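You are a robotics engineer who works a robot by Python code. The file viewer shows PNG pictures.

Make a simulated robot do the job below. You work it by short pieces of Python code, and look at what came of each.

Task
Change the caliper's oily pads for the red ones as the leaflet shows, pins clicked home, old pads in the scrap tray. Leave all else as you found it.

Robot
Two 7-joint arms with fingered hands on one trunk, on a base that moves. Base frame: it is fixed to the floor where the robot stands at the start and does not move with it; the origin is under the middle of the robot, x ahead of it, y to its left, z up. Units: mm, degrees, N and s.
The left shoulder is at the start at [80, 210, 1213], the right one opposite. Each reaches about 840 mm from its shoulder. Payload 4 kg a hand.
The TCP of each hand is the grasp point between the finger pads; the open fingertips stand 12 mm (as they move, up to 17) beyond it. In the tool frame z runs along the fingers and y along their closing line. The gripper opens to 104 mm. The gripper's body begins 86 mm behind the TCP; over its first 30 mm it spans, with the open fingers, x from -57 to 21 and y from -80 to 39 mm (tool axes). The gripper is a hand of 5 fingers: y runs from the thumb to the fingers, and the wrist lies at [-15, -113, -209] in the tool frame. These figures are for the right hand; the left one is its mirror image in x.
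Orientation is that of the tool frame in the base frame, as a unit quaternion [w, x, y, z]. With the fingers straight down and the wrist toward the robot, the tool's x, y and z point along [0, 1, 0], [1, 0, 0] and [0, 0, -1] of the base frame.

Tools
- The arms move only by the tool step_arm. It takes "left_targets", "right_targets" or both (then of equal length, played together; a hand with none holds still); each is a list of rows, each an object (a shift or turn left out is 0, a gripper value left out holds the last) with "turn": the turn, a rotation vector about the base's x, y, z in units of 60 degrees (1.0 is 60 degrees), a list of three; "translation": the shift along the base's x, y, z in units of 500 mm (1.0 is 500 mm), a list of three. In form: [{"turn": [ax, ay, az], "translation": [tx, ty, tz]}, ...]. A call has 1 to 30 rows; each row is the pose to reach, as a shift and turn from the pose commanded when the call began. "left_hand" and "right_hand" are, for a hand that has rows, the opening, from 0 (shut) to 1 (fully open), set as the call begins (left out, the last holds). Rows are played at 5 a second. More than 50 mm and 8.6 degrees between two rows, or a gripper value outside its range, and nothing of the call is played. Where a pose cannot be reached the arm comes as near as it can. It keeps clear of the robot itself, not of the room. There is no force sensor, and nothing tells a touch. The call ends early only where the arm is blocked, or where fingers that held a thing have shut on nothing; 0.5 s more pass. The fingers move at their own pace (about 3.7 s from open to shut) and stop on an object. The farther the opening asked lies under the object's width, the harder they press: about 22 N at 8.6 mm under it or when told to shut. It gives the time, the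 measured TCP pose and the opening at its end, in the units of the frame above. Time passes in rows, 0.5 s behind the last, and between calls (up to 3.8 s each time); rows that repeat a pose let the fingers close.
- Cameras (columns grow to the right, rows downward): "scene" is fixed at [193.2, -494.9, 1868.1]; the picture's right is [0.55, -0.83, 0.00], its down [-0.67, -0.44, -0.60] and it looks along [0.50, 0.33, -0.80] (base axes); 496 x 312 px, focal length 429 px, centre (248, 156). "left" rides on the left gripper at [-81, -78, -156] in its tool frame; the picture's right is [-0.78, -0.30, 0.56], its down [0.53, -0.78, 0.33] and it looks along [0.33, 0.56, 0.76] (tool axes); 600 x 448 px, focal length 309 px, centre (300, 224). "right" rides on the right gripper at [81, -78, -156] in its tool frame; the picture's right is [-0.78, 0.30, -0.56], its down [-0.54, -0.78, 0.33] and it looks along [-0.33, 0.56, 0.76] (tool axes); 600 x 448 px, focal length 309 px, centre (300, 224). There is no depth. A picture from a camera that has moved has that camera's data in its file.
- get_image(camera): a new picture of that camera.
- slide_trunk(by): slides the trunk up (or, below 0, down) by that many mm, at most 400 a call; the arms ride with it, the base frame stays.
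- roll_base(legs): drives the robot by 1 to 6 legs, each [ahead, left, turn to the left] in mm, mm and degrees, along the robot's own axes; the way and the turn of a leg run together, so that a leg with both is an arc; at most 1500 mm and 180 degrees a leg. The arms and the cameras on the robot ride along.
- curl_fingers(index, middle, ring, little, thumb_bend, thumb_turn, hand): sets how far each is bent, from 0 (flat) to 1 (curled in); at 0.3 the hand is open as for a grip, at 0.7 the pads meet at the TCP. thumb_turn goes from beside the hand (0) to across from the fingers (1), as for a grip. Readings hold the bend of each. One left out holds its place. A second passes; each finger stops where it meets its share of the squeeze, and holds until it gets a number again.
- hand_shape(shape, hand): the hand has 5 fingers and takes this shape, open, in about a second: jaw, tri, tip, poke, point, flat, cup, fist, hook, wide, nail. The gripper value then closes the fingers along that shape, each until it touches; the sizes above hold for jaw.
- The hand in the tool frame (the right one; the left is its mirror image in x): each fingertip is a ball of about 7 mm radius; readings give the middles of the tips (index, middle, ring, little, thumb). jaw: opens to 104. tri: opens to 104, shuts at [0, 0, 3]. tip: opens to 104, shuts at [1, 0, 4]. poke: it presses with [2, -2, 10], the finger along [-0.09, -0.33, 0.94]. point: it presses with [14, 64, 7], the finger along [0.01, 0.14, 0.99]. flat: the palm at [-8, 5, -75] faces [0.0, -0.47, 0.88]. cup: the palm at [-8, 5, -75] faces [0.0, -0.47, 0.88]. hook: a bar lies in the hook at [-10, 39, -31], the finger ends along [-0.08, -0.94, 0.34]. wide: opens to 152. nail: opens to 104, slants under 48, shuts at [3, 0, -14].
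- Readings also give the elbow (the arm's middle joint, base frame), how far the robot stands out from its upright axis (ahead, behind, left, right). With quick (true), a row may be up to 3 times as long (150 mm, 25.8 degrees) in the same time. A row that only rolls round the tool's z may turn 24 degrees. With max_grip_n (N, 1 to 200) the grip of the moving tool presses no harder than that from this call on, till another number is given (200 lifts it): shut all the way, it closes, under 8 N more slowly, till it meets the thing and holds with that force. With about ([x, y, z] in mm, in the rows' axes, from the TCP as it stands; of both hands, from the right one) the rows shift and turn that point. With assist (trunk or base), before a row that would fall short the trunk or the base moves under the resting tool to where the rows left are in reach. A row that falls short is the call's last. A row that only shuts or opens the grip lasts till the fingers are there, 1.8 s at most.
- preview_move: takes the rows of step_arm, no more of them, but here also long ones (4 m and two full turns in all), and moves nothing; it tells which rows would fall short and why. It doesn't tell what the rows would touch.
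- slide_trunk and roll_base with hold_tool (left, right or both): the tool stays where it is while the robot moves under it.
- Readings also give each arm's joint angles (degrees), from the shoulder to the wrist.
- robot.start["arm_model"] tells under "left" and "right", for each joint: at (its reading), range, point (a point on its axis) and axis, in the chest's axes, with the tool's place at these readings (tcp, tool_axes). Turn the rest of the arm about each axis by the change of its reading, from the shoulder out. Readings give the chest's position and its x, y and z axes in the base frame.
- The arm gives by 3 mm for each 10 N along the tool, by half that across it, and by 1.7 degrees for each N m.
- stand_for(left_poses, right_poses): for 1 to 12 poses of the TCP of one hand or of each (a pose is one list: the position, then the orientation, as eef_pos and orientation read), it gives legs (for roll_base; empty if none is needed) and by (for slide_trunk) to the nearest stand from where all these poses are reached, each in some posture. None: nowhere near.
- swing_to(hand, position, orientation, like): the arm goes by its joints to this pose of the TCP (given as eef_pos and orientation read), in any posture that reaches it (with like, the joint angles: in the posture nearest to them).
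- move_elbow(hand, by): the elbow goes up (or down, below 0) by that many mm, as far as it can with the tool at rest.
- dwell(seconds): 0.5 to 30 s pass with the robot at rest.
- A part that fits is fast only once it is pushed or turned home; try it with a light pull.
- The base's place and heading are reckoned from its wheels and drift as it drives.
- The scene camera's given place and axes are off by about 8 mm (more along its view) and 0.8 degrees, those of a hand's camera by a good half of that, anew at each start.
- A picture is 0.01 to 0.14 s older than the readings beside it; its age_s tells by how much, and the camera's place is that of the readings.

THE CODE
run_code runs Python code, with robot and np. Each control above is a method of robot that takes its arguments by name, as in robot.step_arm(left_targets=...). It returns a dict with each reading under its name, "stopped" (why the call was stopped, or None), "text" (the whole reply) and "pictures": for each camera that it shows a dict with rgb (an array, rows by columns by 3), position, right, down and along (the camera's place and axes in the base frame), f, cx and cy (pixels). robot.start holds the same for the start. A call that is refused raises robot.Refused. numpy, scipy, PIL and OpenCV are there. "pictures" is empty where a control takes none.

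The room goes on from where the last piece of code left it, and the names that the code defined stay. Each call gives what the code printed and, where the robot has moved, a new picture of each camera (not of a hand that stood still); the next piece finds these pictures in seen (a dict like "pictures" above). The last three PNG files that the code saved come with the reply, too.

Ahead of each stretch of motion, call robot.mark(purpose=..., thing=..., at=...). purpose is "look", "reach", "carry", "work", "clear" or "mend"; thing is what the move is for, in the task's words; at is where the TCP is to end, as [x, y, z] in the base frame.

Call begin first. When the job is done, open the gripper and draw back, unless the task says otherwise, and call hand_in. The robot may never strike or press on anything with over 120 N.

Request:
begin()

```text
The code runs in /workdir/runs/start0.
clock: 0.0
left_eef_pos: [572.8, 148.2, 1076.9]
left_orientation: [-0.001, 0.707, 0.707, -0.001]
left_grip_width: 103.6
left_shape: jaw
left_bend: [0.3, 0.3, 0.3, 0.3, 0.3, 0.97]
left_fingertips: [[-6.5, 58.2, 3.1], [12.0, 58.5, 3.3], [27.8, 59.8, 0.0], [42.6, 57.4, -19.0], [-0.2, -58.9, 2.2]]
left_joint angles: [-4.2, 55.1, -3.6, 92.2, -1.5, -110.5, 6.3]
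left_elbow: [312.1, 193.0, 1023.0]
right_eef_pos: [378.3, -583.0, 1181.2]
right_orientation: [-0.002, 0.707, 0.707, 0.0]
right_grip_width: 103.7
right_shape: jaw
right_bend: [0.3, 0.3, 0.3, 0.3, 0.3, 0.97]
right_fingertips: [[6.0, 57.2, 2.7], [-11.3, 58.5, 3.8], [-28.3, 59.5, 0.1], [-42.7, 57.3, -18.9], [0.5, -59.1, 2.2]]
right_joint angles: [85.4, 83.2, -33.8, 71.6, 75.9, -104.9, -22.1]
right_elbow: [91.6, -508.6, 1158.8]
trunk travel left (down, up): [-588.0, 252.0]
robot x, y, heading: [-2.7, -4.2, 0.1]
stands out: [649.0, 270.0, 277.0, 646.0]
chest position: [2.8, -2.3, 1212.5]
chest axes: [[1.0, 0.0, -0.0023], [0.0, 1.0, 0.0015], [0.0023, -0.0015, 1.0]]
at 0 s; pictures: scene, right, left
```

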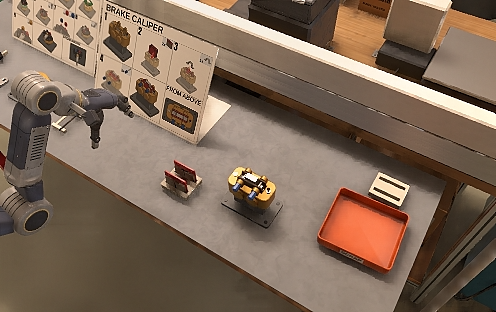

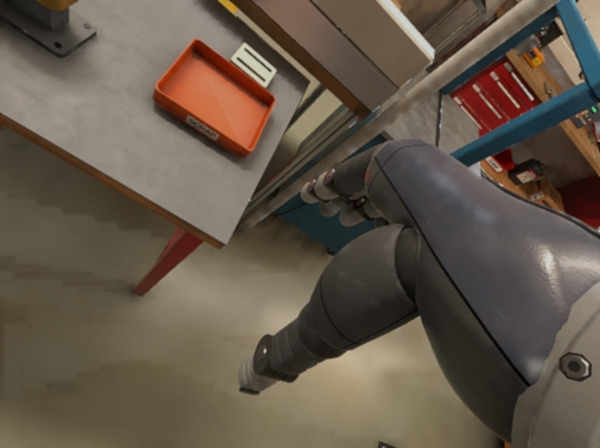

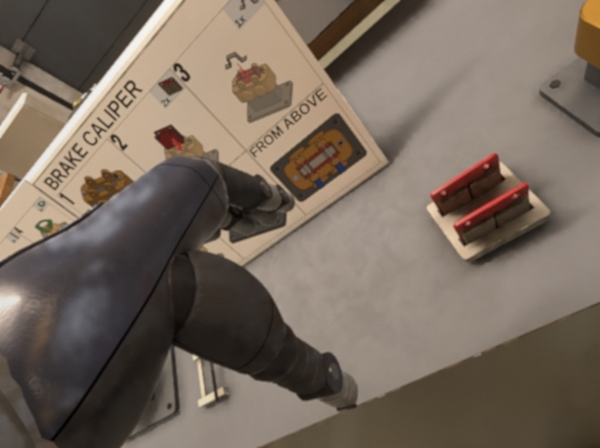

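```python
from PIL import Image
import cv2, os
print(robot.start.keys())
P=robot.start['pictures']
for k,v in P.items():
    print(k,{a:(b if a!='rgb' else b.shape) for a,b in v.items()})
def crop(pic,box,s,name):
    im=Image.fromarray(pic['rgb'] if isinstance(pic,dict) else pic).crop(box)
    im=im.resize((int(im.width*s),int(im.height*s)),Image.BICUBIC); im.save(name)
crop(P['scene'],(80,0,240,150),7,'a.png')
crop(P['scene'],(150,140,300,240),8,'b.png')
crop(P['left'],(0,0,400,280),3.5,'c.png')
print(robot.start['arm_model'])
```

```text
dict_keys(['stopped', 'text', 'clock', 'left_eef_pos', 'left_orientation', 'left_grip_width', 'left_shape', 'left_bend', 'left_fingertips', 'left_joint angles', 'left_elbow', 'right_eef_pos', 'right_orientation', 'right_grip_width', 'right_shape', 'right_bend', 'right_fingertips', 'right_joint angles', 'right_elbow', 'trunk travel left (down, up)', 'robot x, y, heading', 'stands out', 'chest position', 'chest axes', 'pictures', 'arm_model'])
scene {'position': array([ 193.2, -494.9, 1868.1]), 'right': array([ 0.5534, -0.8329,  0.    ]), 'down': array([-0.6661, -0.4426, -0.6003]), 'along': array([ 0.5   ,  0.3322, -0.7997]), 'f': 428.6, 'cx': 248.0, 'cy': 156.0, 'age_s': 0.052, 'rgb': (312, 496, 3)}
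right {'position': array([ 300.3, -501.3, 1336.5]), 'right': array([ 0.2978, -0.7759,  0.556 ]), 'down': array([-0.7775, -0.5351, -0.3304]), 'along': array([ 0.554 , -0.3339, -0.7627]), 'f': 308.9, 'cx': 300.0, 'cy': 224.0, 'age_s': 0.049, 'rgb': (448, 600, 3)}
left {'position': array([ 494.8,   67.4, 1233.7]), 'right': array([-0.2964, -0.7763, -0.5563]), 'down': array([-0.7776,  0.5344, -0.3313]), 'along': array([ 0.5545,  0.3344, -0.762 ]), 'f': 308.9, 'cx': 300.0, 'cy': 224.0, 'age_s': 0.052, 'rgb': (448, 600, 3)}
{'left': {'at': [-4.23, 55.14, -3.59, 92.24, -1.5, -110.49, 6.29], 'range': [[-107.0, 107.0], [-66.0, 124.0], [-147.0, 147.0], [2.0, 147.0], [-164.0, 164.0], [-115.0, 115.0], [-172.0, 172.0]], 'point': [[77.0, 211.9, 70.0], [77.2, 211.8, 0.0], [150.9, 206.3, -51.3], [311.8, 195.4, -187.3], [345.8, 187.1, -95.7], [453.9, 166.5, 76.0], [496.3, 166.4, 20.3]], 'axis': [[-0.0023, 0.0015, 1.0], [-0.0738, -0.9973, 0.0013], [-0.8196, 0.0614, 0.5696], [-0.1093, -0.9927, -0.0502], [-0.5299, 0.1009, -0.842], [-0.0872, -0.9941, -0.0643], [-0.6047, 0.0015, 0.7965]], 'slides': [False, False, False, False, False, False, False], 'tcp': [568.2, 151.1, -132.8], 'tool_axes': [[0.0, 1.0, -0.0019], [1.0, 0.0, 0.0036], [0.0036, -0.0019, -1.0]]}, 'right': {'at': [85.44, 83.25, -33.84, 71.62, 75.92, -104.94, -22.07], 'range': [[-107.0, 107.0], [-66.0, 124.0], [-147.0, 147.0], [2.0, 147.0], [-164.0, 164.0], [-115.0, 115.0], [-172.0, 172.0]], 'point': [[77.0, -208.1, 70.6], [77.2, -208.2, 0.6], [84.3, -297.3, -9.8], [89.7, -504.2, -50.7], [145.2, -520.4, 28.5], [258.9, -594.2, 181.0], [301.2, -594.3, 125.2]], 'axis': [[0.0023, -0.0015, -1.0], [-0.9968, -0.0794, -0.0022], [0.0791, -0.9901, -0.1159], [-0.824, -0.1304, 0.5513], [0.5573, -0.3615, 0.7475], [-0.2992, -0.9272, -0.2253], [0.6047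, -0.0016, -0.7965]], 'slides': [False, False, False, False, False, False, False], 'tcp': [373.1, -579.6, -27.9], 'tool_axes': [[0.0, 1.0, -0.002], [1.0, 0.0, 0.0036], [0.0036, -0.002, -1.0]]}}
at 0 s; pictures: a.png, b.png, c.png
```

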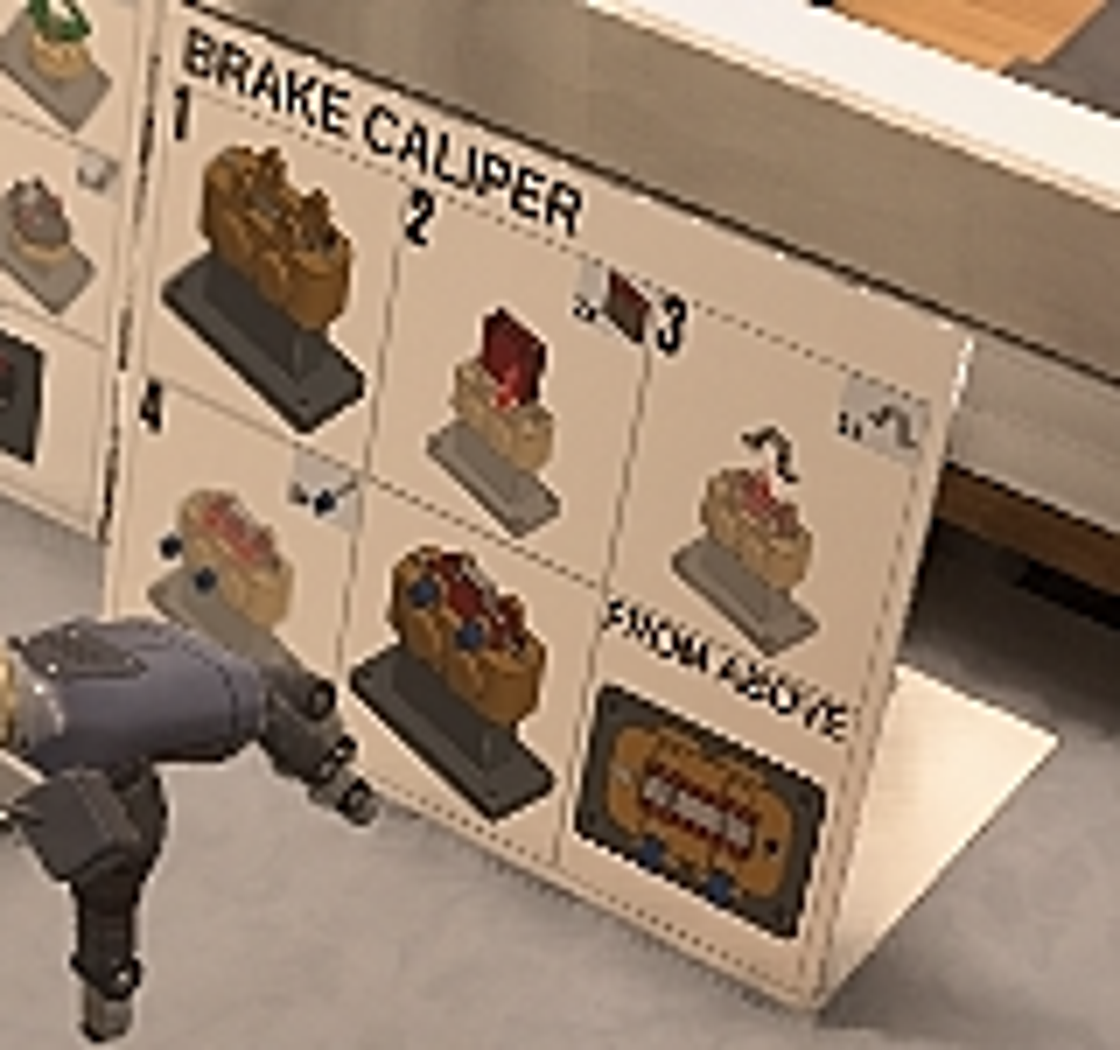

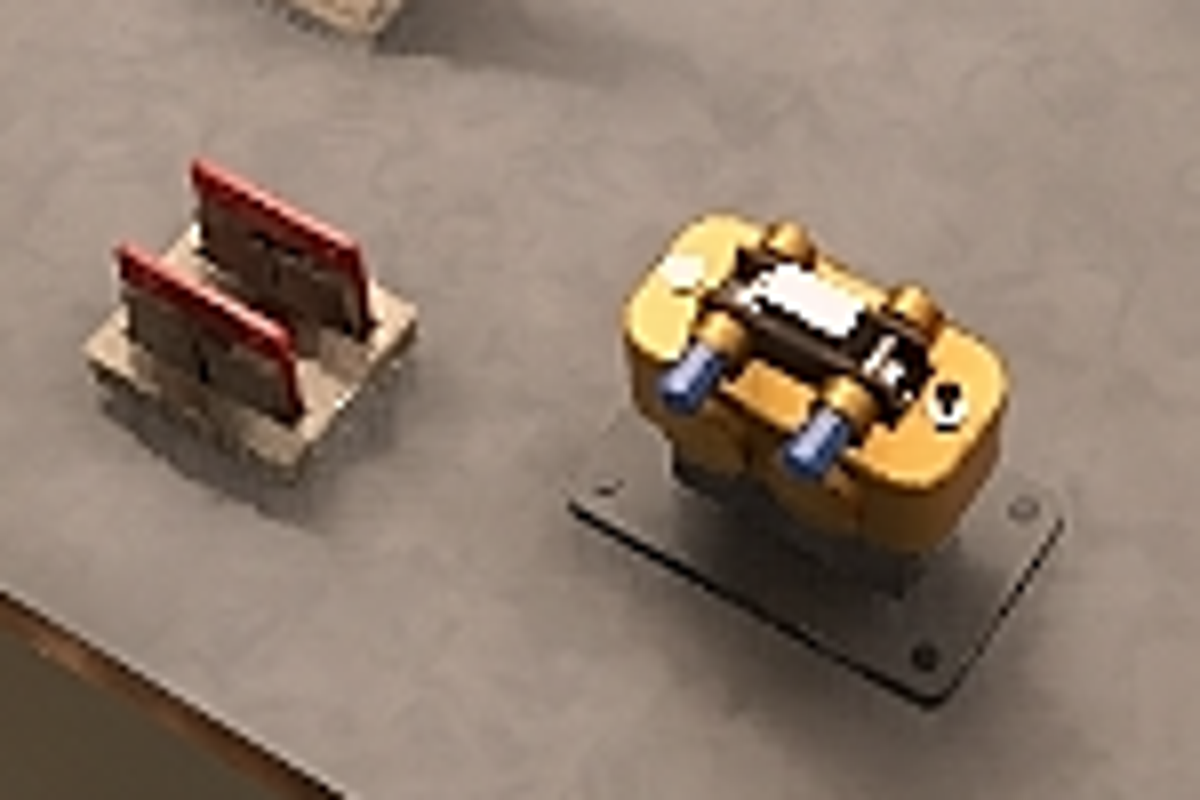

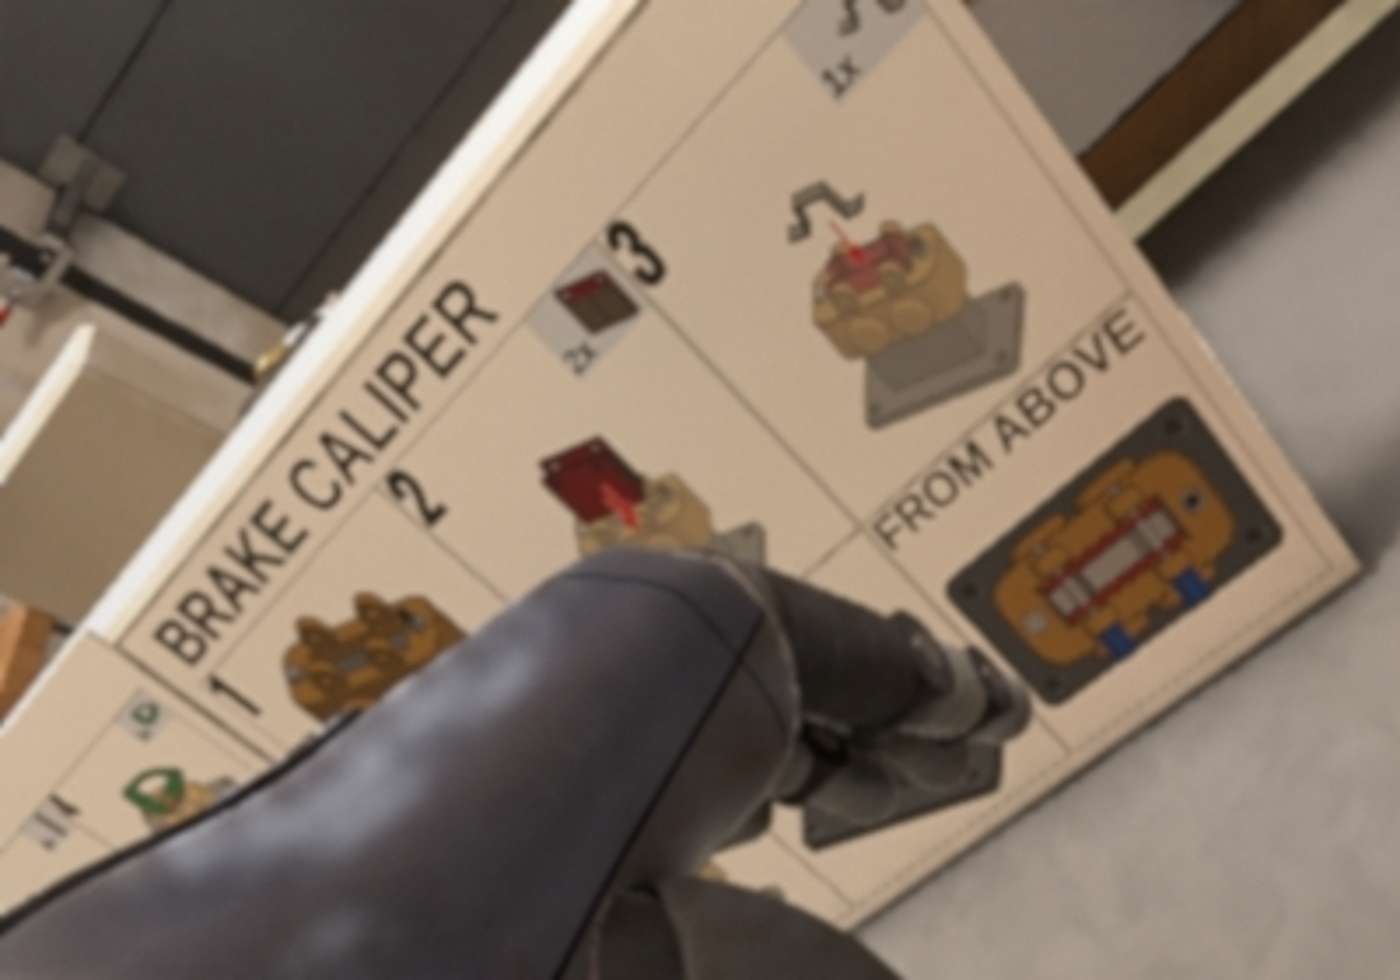

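```python
def grab(cam,n=1):
    ims=[]
    for i in range(n):
        r=robot.get_image(camera=cam); p=r['pictures'][cam]; ims.append(p['rgb'].astype(float))
    p=dict(p); p['rgb']=np.clip(np.mean(ims,0)+.5,0,255).astype(np.uint8); p['clock']=r.get('clock')
    return p
S0=grab('scene',6); R0=grab('right',4); L0=grab('left',4)
print(S0['clock'],L0['clock'])
def ray(p,u,v):
    d=np.array(p['along'])+np.array(p['right'])*(u-p['cx'])/p['f']+np.array(p['down'])*(v-p['cy'])/p['f']
    return np.array(p['position'],float),d/np.linalg.norm(d)
def onz(p,u,v,z):
    o,d=ray(p,u,v); return o+d*(z-o[2])/d[2]
def proj(p,X):
    X=np.array(X,float)-p['position']; z=X@p['along']
    return np.stack([p['cx']+p['f']*(X@p['right'])/z,p['cy']+p['f']*(X@p['down'])/z],-1)
def tri(*obs):
    A=np.zeros((3,3));b=np.zeros(3);rs=[]
    for p,u,v in obs:
        o,d=ray(p,u,v);M=np.eye(3)-np.outer(d,d);A+=M;b+=M@o;rs.append((o,d,M))
    X=np.linalg.solve(A,b)
    return X,[round(float(np.linalg.norm(M@(X-o))),1) for o,d,M in rs]
from PIL import ImageDraw
def crop(pic,box,s,name,grid=True,gamma=1.0):
    a=pic['rgb'] if isinstance(pic,dict) else pic
    if gamma!=1: a=(255*(a/255.)**gamma).astype(np.uint8)
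    im=Image.fromarray(a).crop(box)
    im=im.resize((int(im.width*s),int(im.height*s)),Image.BICUBIC)
    if grid:
        d=ImageDraw.Draw(im); st=10 if s>=5 else 20 if s>=2.5 else 50
        for u in range((box[0]//st+1)*st,box[2],st):
            x=(u-box[0])*s; d.line([(x,0),(x,8)],fill=(0,255,0)); d.text((x+2,8),str(u),fill=(0,255,0))
        for v in range((box[1]//st+1)*st,box[3],st):
            y=(v-box[1])*s; d.line([(0,y),(8,y)],fill=(0,255,0)); d.text((10,y-5),str(v),fill=(0,255,0))
    im.save(name); return im
crop(S0,(205,150,295,235),12,'a.png')
crop(R0,(140,20,300,170),7,'b.png')
crop(L0,(410,130,570,280),7,'c.png')
```

```text
None None
at 0 s; pictures: a.png, b.png, c.png
```

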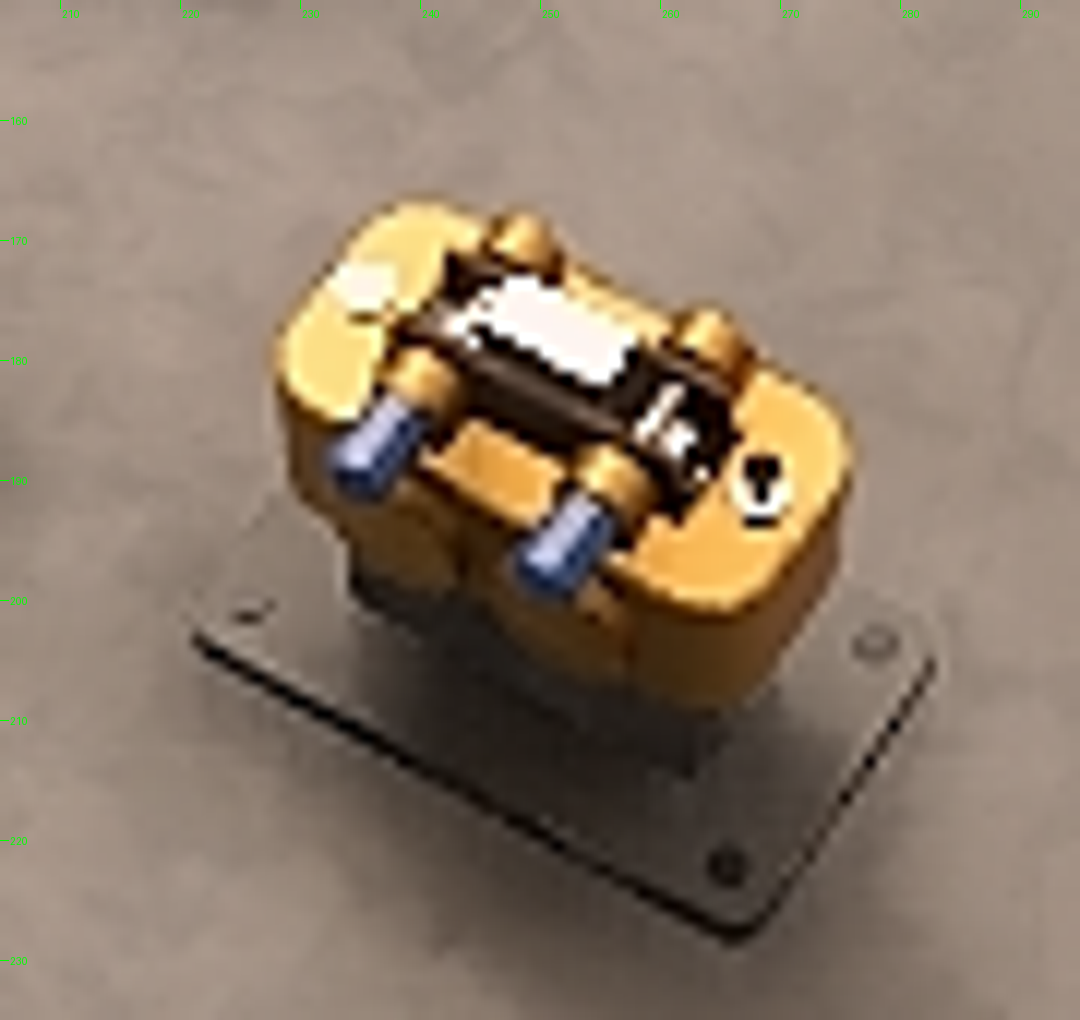

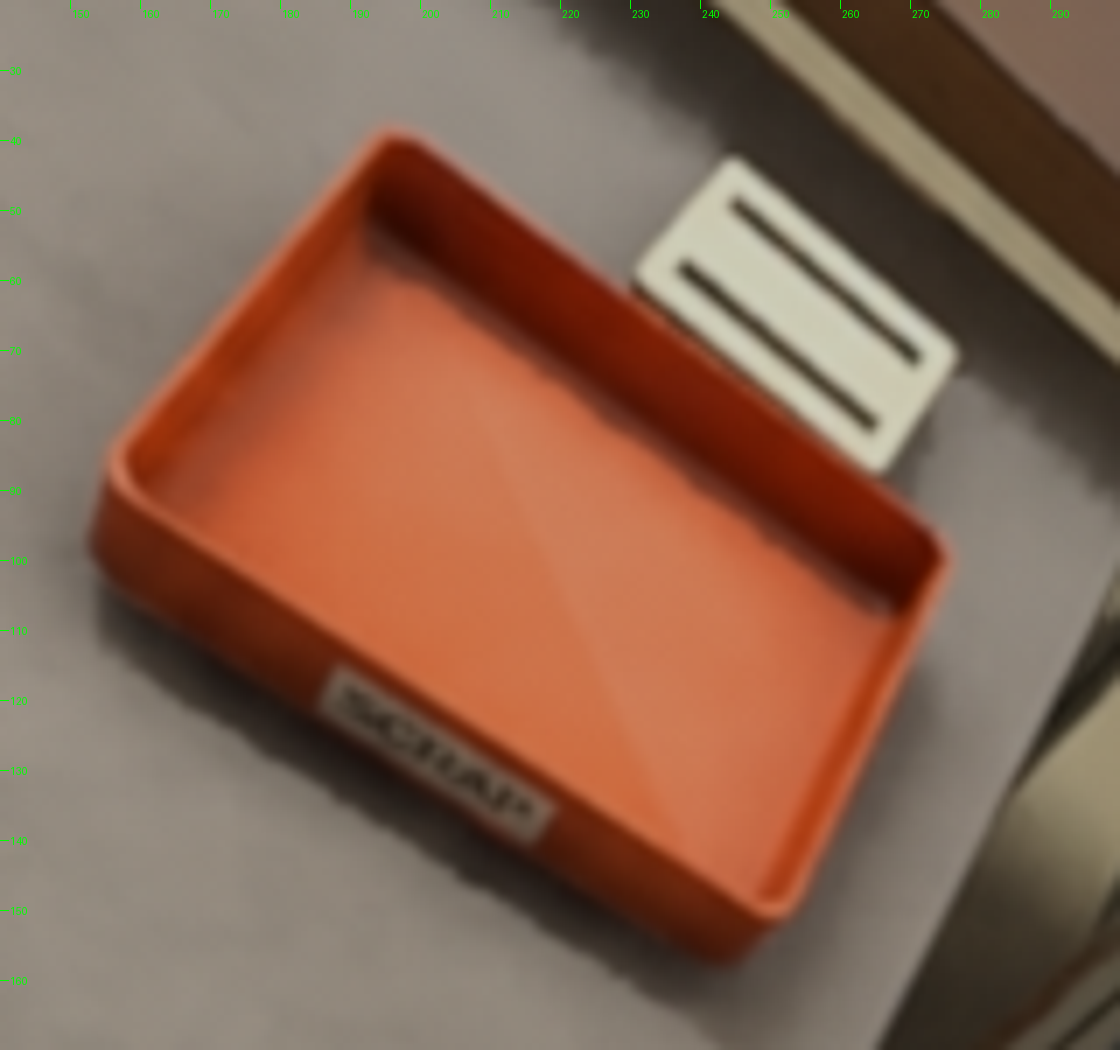

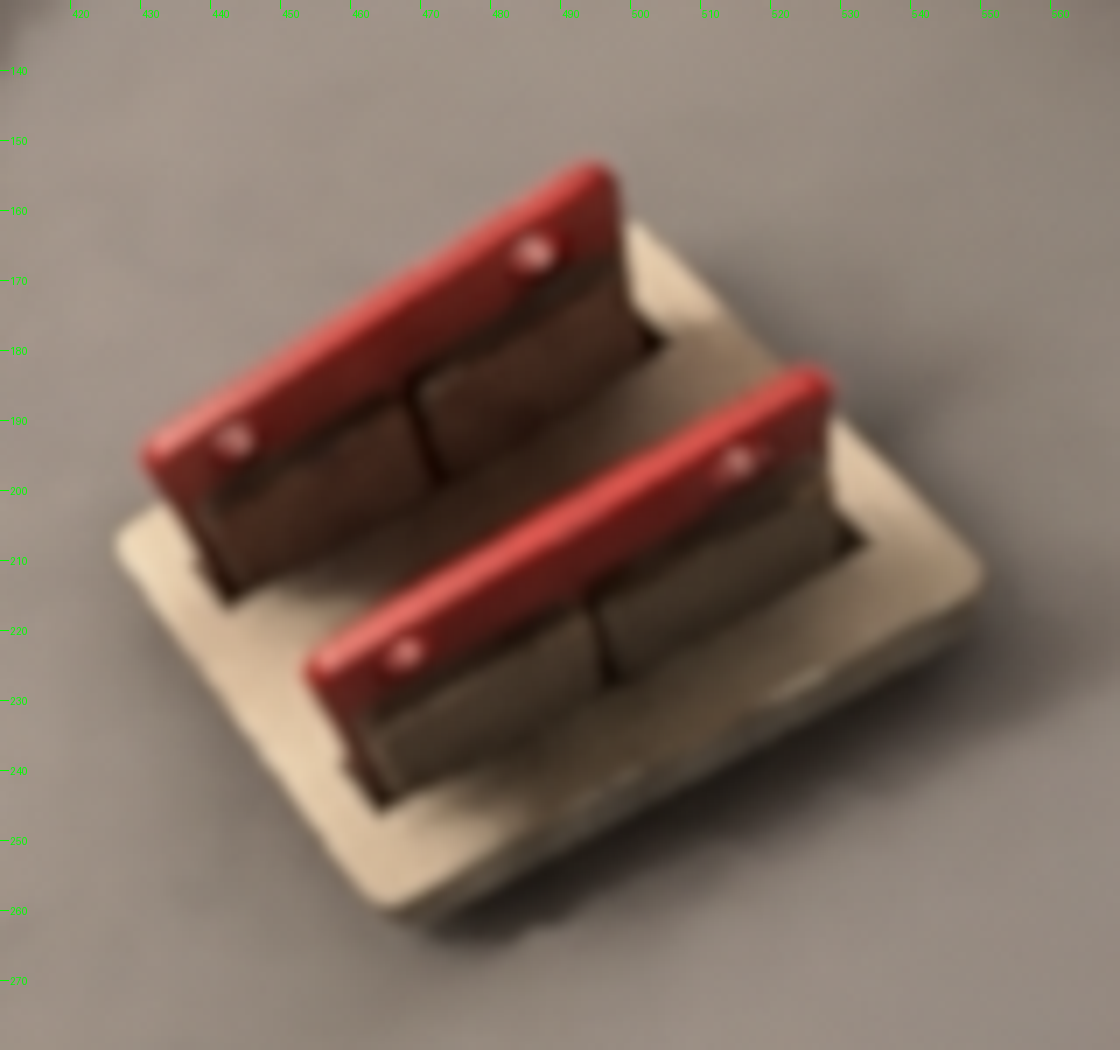

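```python
crop(S0,(305,160,425,285),9,'a.png')
crop(S0,(150,150,215,210),16,'b.png')
crop(R0,(0,0,120,80),9,'c.png',gamma=.7)
```

```text
at 0 s; pictures: a.png, b.png, c.png
```

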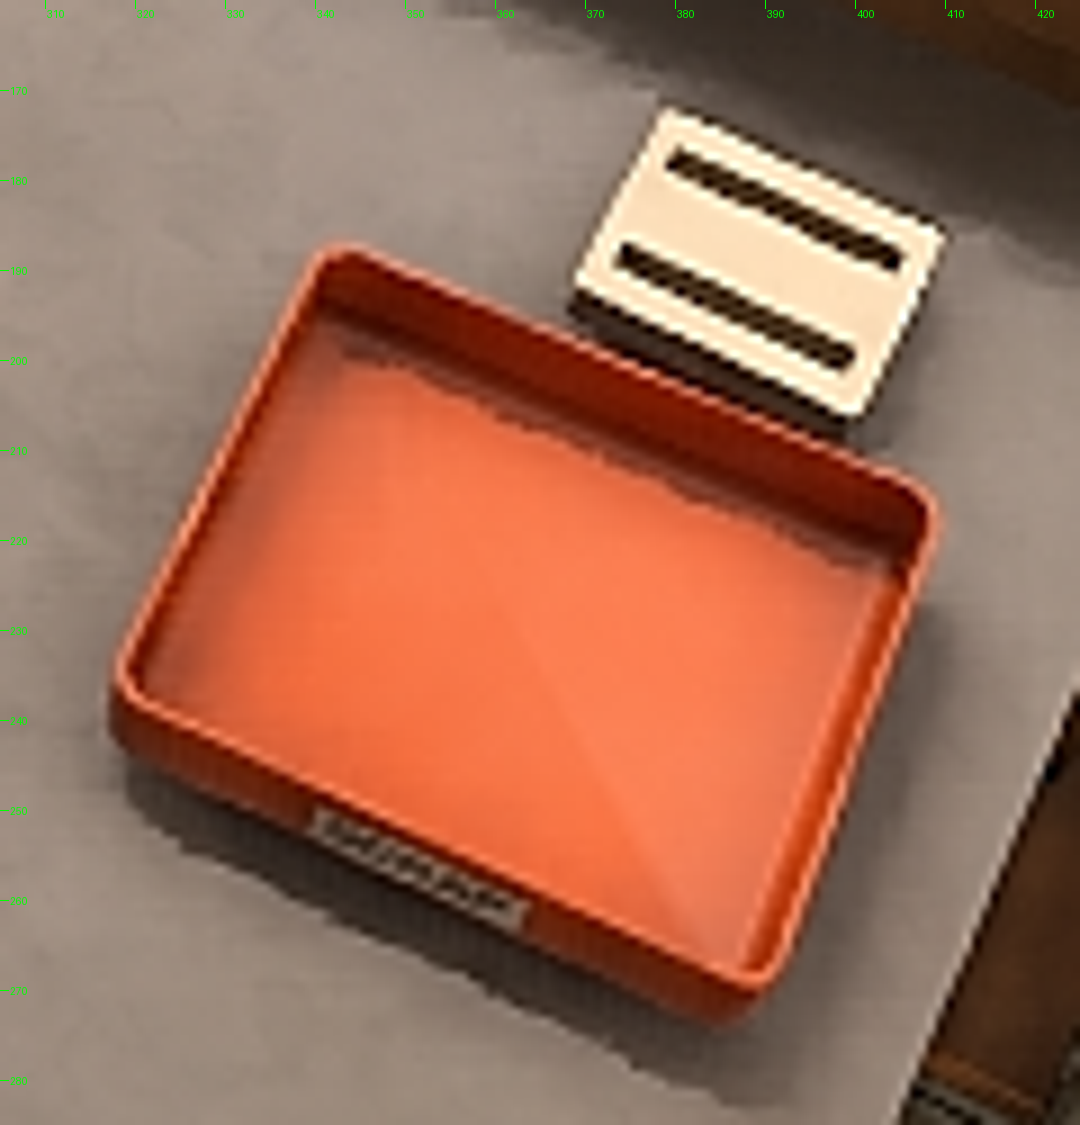

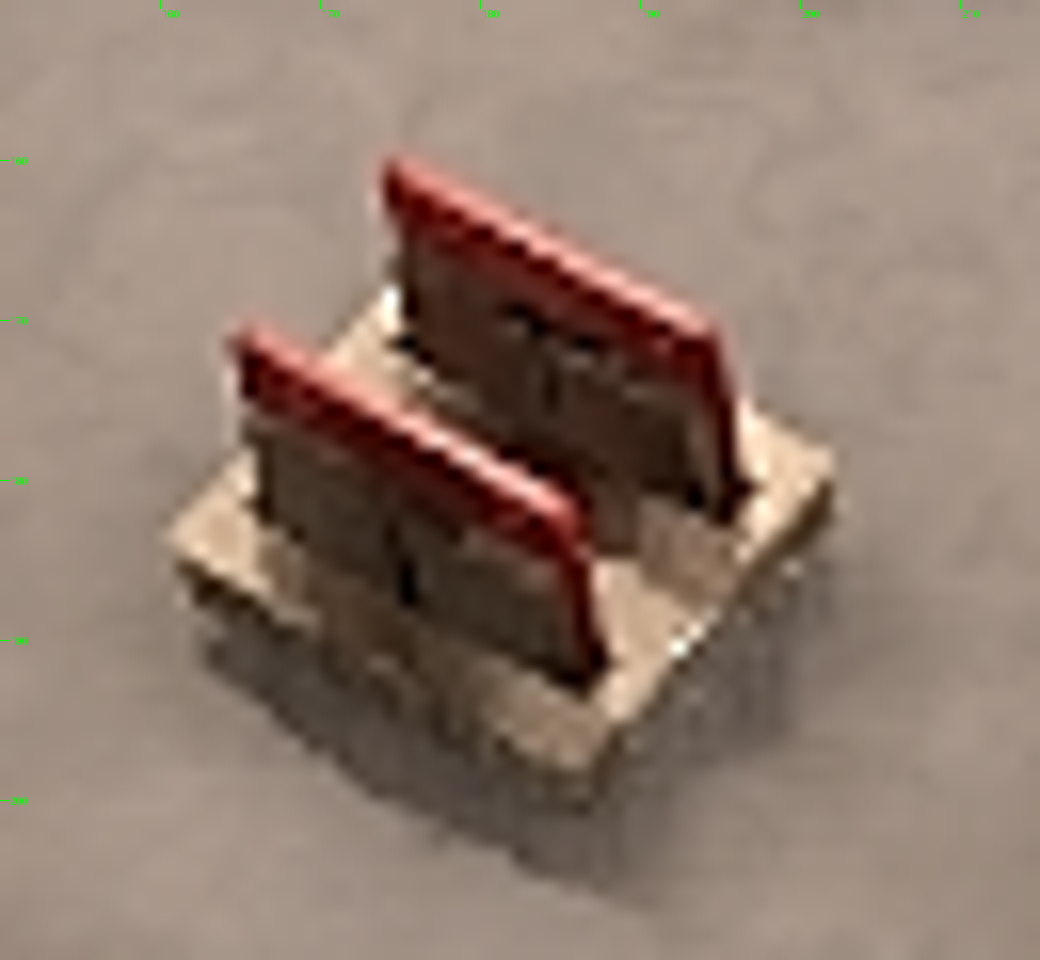

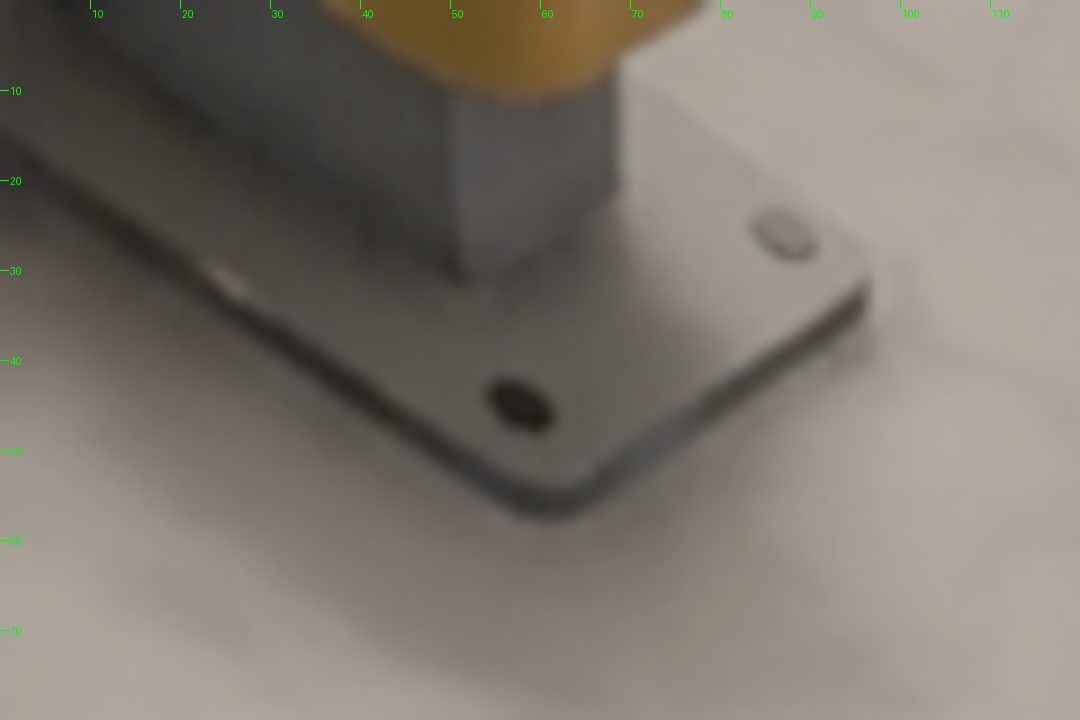

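```python
np.set_printoptions(precision=1,suppress=True)
def C(box,s,x,y): return box[0]+x/s, box[1]+y/s
sa=lambda x,y:(S0,)+C((205,150),12,x,y)
sb=lambda x,y:(S0,)+C((305,160),9,x,y)
sc=lambda x,y:(S0,)+C((150,150),16,x,y)
ra=lambda x,y:(R0,)+C((140,20),7,x,y)
rb=lambda x,y:(R0,)+C((0,0),9,x,y)
la=lambda x,y:(L0,)+C((410,130),7,x,y)
print('bolt nr',tri(sa(726,866),rb(521,405)))
print('bolt fr',tri(sa(875,642),rb(784,234)))
print('bolt nl',tri(sa(250,608),(L0,555,84)))
print('white',tri(sb(665,103),ra(735,155)),tri(sb(948,232),ra(962,352)),tri(sb(855,420),ra(878,478)),tri(sb(572,283),ra(632,275)))
print('tray',tri(sb(335,245),ra(393,130)),tri(sb(935,500),ra(950,550)),tri(sb(765,985),ra(785,913)),tri(sb(118,680),ra(112,470)))
print('padfar',tri(sc(390,160),la(148,450)),tri(sc(715,335),la(607,165)))
print('padnear',tri(sc(240,330),la(312,665)),tri(sc(580,510),la(825,372)))
print('holder',tri(sc(165,535),la(385,910)),tri(sc(580,775),la(990,578)))
for z in (985,1000,1015):
    print(z,[onz(*sa(x,y),z) for x,y in [(355,470),(548,565),(425,375),(612,475),(520,240),(712,338)]])
```

```text
bolt nr (array([ 656.2, -236.8,  876.5]), [4.3, 4.3])
bolt fr (array([ 725. , -233.3,  871.7]), [4.0, 4.0])
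bolt nl (array([ 681.3, -110.1,  882.6]), [26.3, 26.3])
white (array([ 983.7, -417.7,  861.1]), [1.4, 1.4]) (array([ 990.5, -510.6,  856.8]), [1.1, 1.1]) (array([ 912.5, -511.4,  853.9]), [1.6, 1.6]) (array([ 906.7, -419.1,  858.1]), [2.9, 2.9])
tray (array([ 864.6, -353.6,  877.6]), [4.3, 4.3]) (array([ 889.8, -541.2,  868.1]), [1.2, 1.2]) (array([ 723.8, -556.3,  865.5]), [2.3, 2.3]) (array([ 695.2, -368.2,  884.1]), [4.4, 4.4])
padfar (array([655. ,  52.8, 930.8]), [2.1, 2.1]) (array([656.4, -15.1, 930. ]), [2.8, 2.8])
padnear (array([614.4,  51.9, 930.2]), [1.8, 1.8]) (array([617. , -16.8, 928.1]), [3.2, 3.2])
holder (array([594.1,  61.2, 885.7]), [2.4, 2.4]) (array([597.4, -26. , 881.8]), [2.4, 2.4])
985 [array([ 643.2, -156.7,  985. ]), array([ 646.1, -201.7,  985. ]), array([ 670.1, -155.6,  985. ]), array([ 671. , -200.8,  985. ]), array([ 709.1, -153.1,  985. ]), array([ 710.5, -199.8,  985. ])]
1000 [array([ 635.5, -162.5, 1000. ]), array([ 638.4, -206.7, 1000. ]), array([ 662. , -161.3, 1000. ]), array([ 662.9, -205.8, 1000. ]), array([ 700.4, -158.9, 1000. ]), array([ 701.7, -204.9, 1000. ])]
1015 [array([ 627.9, -168.2, 1015. ]), array([ 630.7, -211.7, 1015. ]), array([ 653.9, -167.1, 1015. ]), array([ 654.8, -210.8, 1015. ]), array([ 691.6, -164.7, 1015. ]), array([ 692.9, -209.9, 1015. ])]
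at 0 s; pictures: none, as the robot has not moved
```

```python
from scipy.spatial.transform import Rotation as Rot, Slerp
from scipy.optimize import least_squares
print('edge',onz(S0,60,157,868),onz(S0,300,307,868),onz(R0,222,245,868),onz(R0,5,116,868),onz(L0,360,403,868),onz(L0,595,302,868))
print('leaflet',onz(S0,197,144,868),onz(L0,389,163,868),onz(L0,270,250,868))
AM=robot.start['arm_model']
def fk(h,q,full=False):
    m=AM[h];R=np.eye(3);t=np.zeros(3);pts=[]
    for i in range(7):
        p=np.array(m['point'][i]);a=np.array(m['axis'][i]);a=a/np.linalg.norm(a)
        pts.append(R@p+t)
        Ri=Rot.from_rotvec(a*np.radians(q[i]-m['at'][i])).as_matrix()
        t=R@(p-Ri@p)+t;R=R@Ri
    T=np.array(m['tool_axes']).T
    if full: return R@np.array(m['tcp'])+t,R@T,pts
    return R@np.array(m['tcp'])+t,R@T
def ik(h,p,R,chest,q0,w=0.02):
    lo,hi=np.array(AM[h]['range']).T; q0=np.clip(q0,lo+1.01,hi-1.01)
    def f(q):
        a,b=fk(h,q);return np.r_[a+chest-p,5*np.degrees(Rot.from_matrix(b@R.T).as_rotvec()),w*(q-q0)]
    s=least_squares(f,q0,bounds=(lo+1,hi-1));return s.x,np.linalg.norm(s.fun[:6])
RD=np.array([[0,1,0],[1,0,0],[0,0,-1.]]).T
def Rz(a):return Rot.from_euler('z',a,degrees=True).as_matrix()
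def Rx(a):return Rot.from_euler('x',a,degrees=True).as_matrix()
def Ry(a):return Rot.from_euler('y',a,degrees=True).as_matrix()
def quat(R):
    x,y,z,w=Rot.from_matrix(R).as_quat();return [w,x,y,z]
def qR(q):return Rot.from_quat([q[1],q[2],q[3],q[0]]).as_matrix()
def best(h,p,R,chest,n=10):
    lo,hi=np.array(AM[h]['range']).T;rng=np.random.default_rng(0);out=[]
    for i in range(n):
        q0=rng.uniform(lo+5,hi-5); q0[5]=-abs(q0[5])
        def f(q):
            a,b=fk(h,q);return np.r_[a+chest-p,5*np.degrees(Rot.from_matrix(b@R.T).as_rotvec()),0.03*np.maximum(0,30-np.minimum(q-lo,hi-q))]
        s=least_squares(f,q0,bounds=(lo,hi),max_nfev=40)
        out.append((round(np.linalg.norm(s.fun[:6])),-round(np.min(np.minimum(s.x-lo,hi-s.x))),list(np.round(s.x).astype(int))))
    out.sort();return out[0][0],-out[0][1],np.array(out[0][2])
import time;t=time.time()
for ch in ([160,-120,1300],[200,-180,1400]):
    ch=np.array(ch,float);print(ch)
    for nm,h,p,R in [('pinR','right',[645,-202,985],Rz(90)@RD),('pinL','left',[645,-156,985],Rz(-90)@RD),('pad','right',[700,-178,990],RD),('pad180','right',[615,18,925],Rz(180)@RD),('padnew','right',[655,18,925],RD),('tray','right',[760,-430,925],RD)]:
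        print(nm,best(h,np.array(p,float),R,ch,5))
print(time.time()-t)
crop(S0,(0,60,120,160),8,'a.png')
```

```text
edge [512.4 374.6 868. ] [ 522.  -420.5  868. ] [ 515.9 -589.6  868. ] [ 515.6 -265.   868. ] [510.8 237.3 868. ] [514.7  -4.8 868. ]
leaflet [771.6  71.9 868. ] [760.5  69.6 868. ] [752.1 293.4 868. ]
[ 160. -120. 1300.]
pinR (0, 28, array([ 33,  50, -59,  79,  75, -87, -58]))
pinL (0, 30, array([ -53,   89,  111,   74,  -61,  -85, -118]))
pad (0, 34, array([-48,  34,  38,  92, -25, -81,   4]))
pad180 (25, 0, array([ -37,   75,  117,    2,  -95, -102, -145]))
padnew (0, 42, array([-61,  38,  23,  67, -37, -73,  40]))
tray (0, 48, array([-21,  49,  69,  73, -19, -67, -47]))
[ 200. -180. 1400.]
pinR (0, 36, array([ 25,  32, -56,  78,  59, -79, -62]))
pinL (0, 36, array([ 25,  32, -56,  78,  59, -79, -62]))
pad (0, 47, array([-58,  22,  35,  84, -27, -68,  24]))
pad180 (56, 0, array([ -44,   66,   75,    2,  -50,  -88, -143]))
padnew (0, 42, array([-64,  40,  20,  44, -45, -61,  62]))
tray (0, 63, array([ 40,  23, -45,  73,  14, -52,   4]))
1.9169704914093018
at 0 s; pictures: a.png
```

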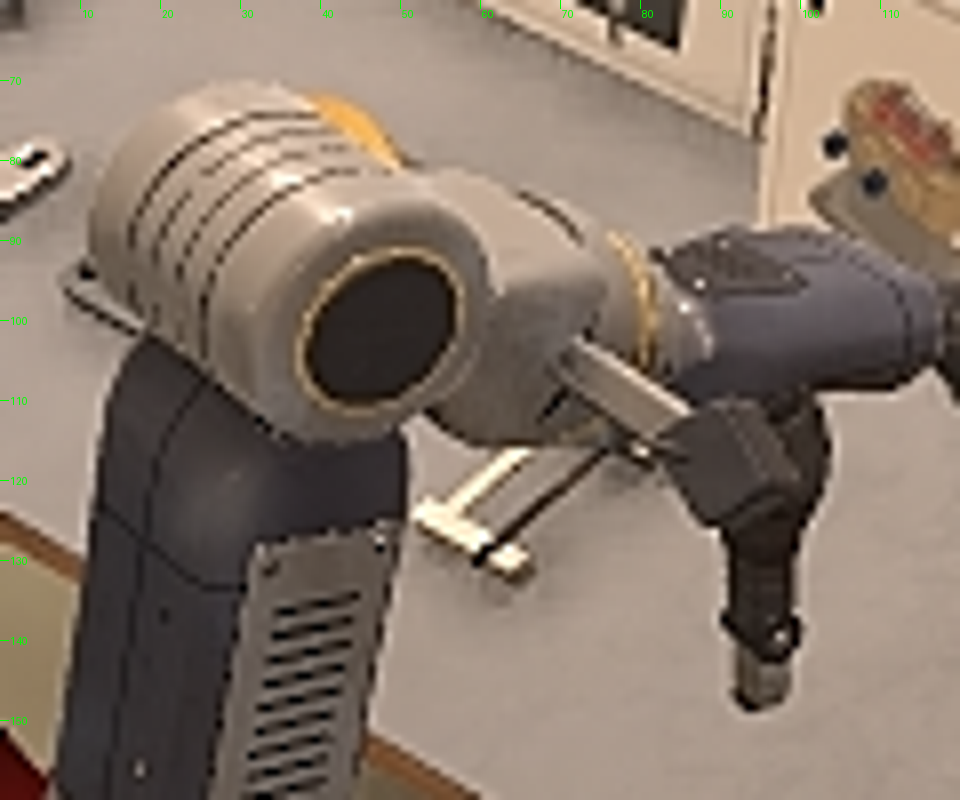

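```python
def ony(p,u,v,y):
    o,d=ray(p,u,v); return o+d*(y-o[1])/d[1]
print('leaf top',ony(S0,218,48,71), tri((S0,80+670/7,322/7),(L0,636/3.5,252/3.5)), tri((S0,80+565/7,210/7),(L0,470/3.5,315/3.5)))
print('rail',tri((S0,496,110),(R0,433,57)))
for ch in ([180,-40,1350],[200,-40,1400],[200,-80,1350],[200,-80,1420],[220,-60,1380],[180,0,1380]):
    ch=np.array(ch,float);print(ch)
    for nm,h,p,R in [('pinR','right',[645,-202,985],Rz(90)@RD),('pinL','left',[645,-156,985],Rz(-90)@RD),('pinLout','left',[565,-156,985],Rz(-90)@RD),('pad','right',[700,-178,1060],RD),('pad180','right',[615,18,925],Rz(180)@RD),('pad180up','right',[615,18,970],Rz(180)@RD),('cal180','right',[680,-178,990],Rz(180)@RD),('cal180up','right',[680,-178,1055],Rz(180)@RD),('padnew','right',[655,18,925],RD)]:
        print('  ',nm,best(h,np.array(p,float),R,ch,5))
```

```text
leaf top [ 902.4   71.  1137.2] (array([ 886.5,  206.8, 1091.5]), [2.6, 2.6]) (array([ 900.5,  269.6, 1111.3]), [2.1, 2.1])
rail (array([ 977.1, -655.6, 1165. ]), [80.3, 80.3])
[ 180.  -40. 1350.]
   pinR (0, 24, array([ -27,   87,  120,   79,  -71,  -91, -148]))
   pinL (0, 44, array([ -2,  46, -50,  66,  60, -71, -46]))
   pinLout (0, 41, array([  3,  36, -55,  84,  51, -74, -35]))
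   pad (0, 29, array([-49,  35,  53, 103, -23, -86, -14]))
   pad180 (0, 13, array([ -38,   72,  119,   15, -100, -100, -158]))
   pad180up (0, 9, array([ -43,   79,  122,   26, -104, -102, -163]))
   cal180 (0, 0, array([ -26,   79,  107,   33, -103, -108,  172]))
   cal180up (0, 4, array([  11,   84, -101,   40,  -67,  111,   31]))
   padnew (0, 45, array([-57,  22,  21,  79, -30, -70,  38]))
[ 200.  -40. 1400.]
   pinR (0, 29, array([ 50,  36, -65,  78,  69, -86, -77]))
   pinL (0, 52, array([  1,  43, -59,  65,  62, -63, -46]))
   pinLout (0, 50, array([  9,  33, -67,  83,  51, -65, -36]))
   pad (0, 35, array([-52,  23,  52, 103, -16, -80,  -6]))
   pad180 (0, 7, array([ -37,   65,  118,    9,  -98,  -95, -156]))
   pad180up (0, 9, array([ -44,   74,  121,   26, -100,  -98, -163]))
   cal180 (0, 0, array([ -26,   75,  114,   35, -107, -101,  172]))
   cal180up (0, 4, array([ -30,   85,  118,   44, -115, -104,  168]))
   padnew (0, 43, array([  3,  32, -75,  75,  -4, -72,  74]))
[ 200.  -80. 1350.]
   pinR (0, 25, array([ -35,   87,  120,   85,  -67,  -90, -147]))
   pinL (0, 41, array([  8,  42, -55,  76,  60, -74, -45]))
   pinLout (0, 38, array([ 16,  32, -64,  93,  52, -77, -36]))
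   pad (0, 28, array([-54,  31,  48, 105, -24, -87,  -4]))
   pad180 (0, 7, array([ -40,   71,  118,    9,  -97,  -99, -152]))
   pad180up (0, 13, array([ -46,   78,  121,   23, -100, -102, -157]))
   cal180 (3, 0, array([ -34,   75,   97,   40,  -90, -111,  172]))
   cal180up (0, 2, array([  9,  80, -89,  45, -75, 113,  40]))
   padnew (0, 43, array([-60,  24,  17,  76, -33, -72,  45]))
[ 200.  -80. 1420.]
   pinR (0, 30, array([ 41,  30, -57,  77,  61, -85, -77]))
   pinL (0, 54, array([ 11,  42, -68,  67,  66, -61, -50]))
   pinLout (0, 49, array([ 20,  28, -71,  85,  51, -66, -43]))
   pad (0, 40, array([-60,  22,  53,  99, -20, -75,   1]))
   pad180 (19, 0, array([ -37,   63,  117,    2,  -96,  -91, -150]))
   pad180up (4, 0, array([ -36,   67,  117,    2,  -96,  -97, -149]))
   cal180 (10, 0, array([ -19,   75,  147,   18, -138,  -98, -172]))
   cal180up (4, 0, array([ -34,   75,   97,   40,  -90, -111,  172]))
   padnew (0, 50, array([-57,  22,  14,  64, -34, -61,  53]))
[ 220.  -60. 1380.]
   pinR (0, 27, array([ 52,  34, -67,  86,  67, -88, -71]))
   pinL (0, 47, array([  8,  41, -62,  75,  60, -68, -43]))
   pinLout (0, 46, array([ 16,  32, -72,  91,  50, -69, -33]))
   pad (0, 31, array([-56,  22,  50, 108, -18, -84,  -2]))
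   pad180 (0, 12, array([ -46,   70,  119,   22,  -96,  -95, -160]))
   pad180up (0, 8, array([ -50,   77,  122,   33, -100,  -98, -164]))
   cal180 (0, 3, array([ -35,   77,  109,   45, -101, -103,  169]))
   cal180up (0, 5, array([ -36,   88,  117,   52, -115, -104,  167]))
   padnew (0, 38, array([-69,  18,  28,  78, -34, -67,  46]))
[ 180.    0. 1380.]
   pinR (0, 31, array([ 53,  46, -71,  74,  80, -84, -79]))
   pinL (0, 50, array([-11,  47, -47,  56,  59, -65, -48]))
   pinLout (0, 47, array([ -6,  36, -52,  75,  49, -68, -36]))
   pad (0, 32, array([-41,  28,  50, 102, -14, -83, -15]))
   pad180 (0, 7, array([ -37,   70,  120,   20, -101,  -97, -165]))
   pad180up (0, 2, array([ -41,   77,  123,   32, -105,  -99, -170]))
   cal180 (0, 3, array([ -21,   74,  103,   31, -100, -106,  169]))
   cal180up (0, 6, array([ -23,   86,  115,   40, -116, -107,  166]))
   padnew (0, 44, array([-63,  17,  34,  81, -29, -63,  33]))
at 0 s; pictures: none, as the robot has not moved
```

```python
ST=dict(robot.start)
def show(r,keys=('eef_pos','orientation','grip_width','joint angles')):
    global ST
    ST.update({k:v for k,v in r.items() if k!='pictures'})
    print('t',r.get('clock'),'stopped',r['stopped'])
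    for h in ('left','right'):
        print(' ',h,*[f"{k}={r.get(h+'_'+k)}" for k in keys if h+'_'+k in r])
robot.mark(purpose='reach',thing="the caliper's pins",at=[603,-638,1331])
r=robot.slide_trunk(by=150);show(r)
r=robot.roll_base(legs=[[225,-55,0]]);show(r);print(r['text'])
```

```text
t 2.4 stopped None
  left eef_pos=[573.2, 147.6, 1226.6] orientation=[-0.001, 0.707, 0.707, -0.001] grip_width=103.6 joint angles=[-4.2, 55.0, -3.7, 92.3, -1.5, -110.5, 6.3]
  right eef_pos=[379.5, -584.3, 1330.3] orientation=[-0.002, 0.707, 0.707, 0.0] grip_width=103.7 joint angles=[85.4, 83.1, -33.8, 71.6, 75.8, -105.0, -22.1]
t 4.5 stopped None
  left eef_pos=[789.9, 97.6, 1228.8] orientation=[-0.001, 0.706, 0.708, 0.001] grip_width=103.6 joint angles=[-4.2, 55.1, -3.6, 92.5, -1.5, -110.7, 6.3]
  right eef_pos=[597.2, -633.8, 1332.2] orientation=[-0.001, 0.706, 0.709, 0.002] grip_width=103.7 joint angles=[85.5, 83.2, -33.7, 71.7, 75.9, -105.2, -22.0]
clock: 4.5
left_eef_pos: [789.9, 97.6, 1228.8]
left_orientation: [-0.001, 0.706, 0.708, 0.001]
left_grip_width: 103.6
left_shape: jaw
left_bend: [0.3, 0.3, 0.3, 0.3, 0.3, 0.97]
left_fingertips: [[-6.5, 58.2, 3.1], [12.0, 58.5, 3.3], [27.8, 59.8, 0.0], [42.6, 57.4, -19.0], [-0.2, -58.9, 2.2]]
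left_joint angles: [-4.2, 55.1, -3.6, 92.5, -1.5, -110.7, 6.3]
left_elbow: [534.6, 144.2, 1174.2]
right_eef_pos: [597.2, -633.8, 1332.2]
right_orientation: [-0.001, 0.706, 0.709, 0.002]
right_grip_width: 103.7
right_shape: jaw
right_bend: [0.3, 0.3, 0.3, 0.3, 0.3, 0.97]
right_fingertips: [[6.0, 57.2, 2.7], [-11.3, 58.5, 3.8], [-28.3, 59.5, 0.1], [-42.7, 57.3, -18.9], [0.5, -59.1, 2.2]]
right_joint angles: [85.5, 83.2, -33.7, 71.7, 75.9, -105.2, -22.0]
right_elbow: [317.7, -559.5, 1308.1]
trunk travel left (down, up): [-738.0, 102.0]
robot x, y, heading: [220.8, -53.9, 0.1]
stands out: [646.0, 270.0, 278.0, 645.0]
chest position: [222.1, -54.5, 1363.0]
chest axes: [[1.0, 0.0039, 0.0002], [-0.0039, 1.0, 0.001], [-0.0002, -0.001, 1.0]]
at 4 s; pictures: scene, right, left
```

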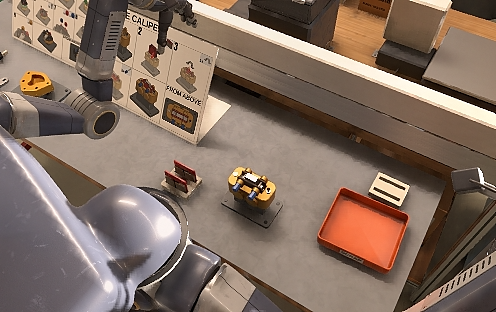

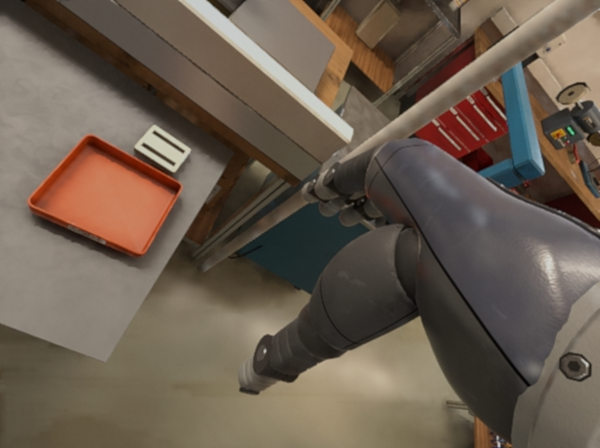

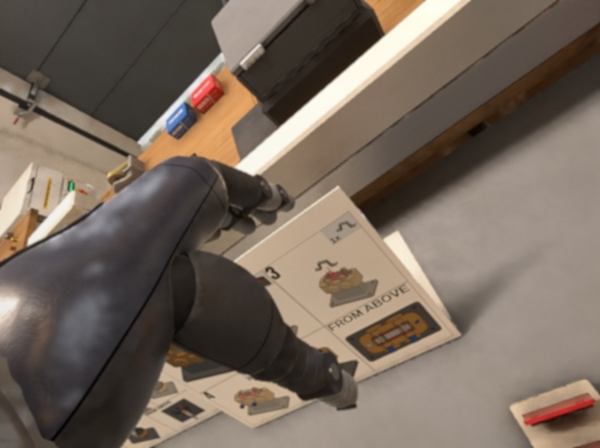

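```python
S1=grab('scene',6);L1=grab('left',4);R1=grab('right',3)
def rect(p,O,U,V,w,h,s):
    # plane view: origin O, unit axes U (right), V (down), size w x h mm, s px/mm
    a,b=np.meshgrid((np.arange(int(w*s))+.5)/s,(np.arange(int(h*s))+.5)/s)
    X=np.array(O,float)+a[...,None]*np.array(U)+b[...,None]*np.array(V)
    uv=proj(p,X).astype(np.float32)-.5
    return cv2.remap(p['rgb'],uv[...,0],uv[...,1],cv2.INTER_CUBIC)
V=np.array([762-902,0,868-1137.]);V/=np.linalg.norm(V)
for p,n in ((S1,'a'),(L1,'b'),(L0,'c')):
    Image.fromarray(rect(p,[905,470,1143],[0,-1,0],V,420,320,3)).save(n+'.png')
```

```text
at 4 s; pictures: a.png, b.png, c.png
```

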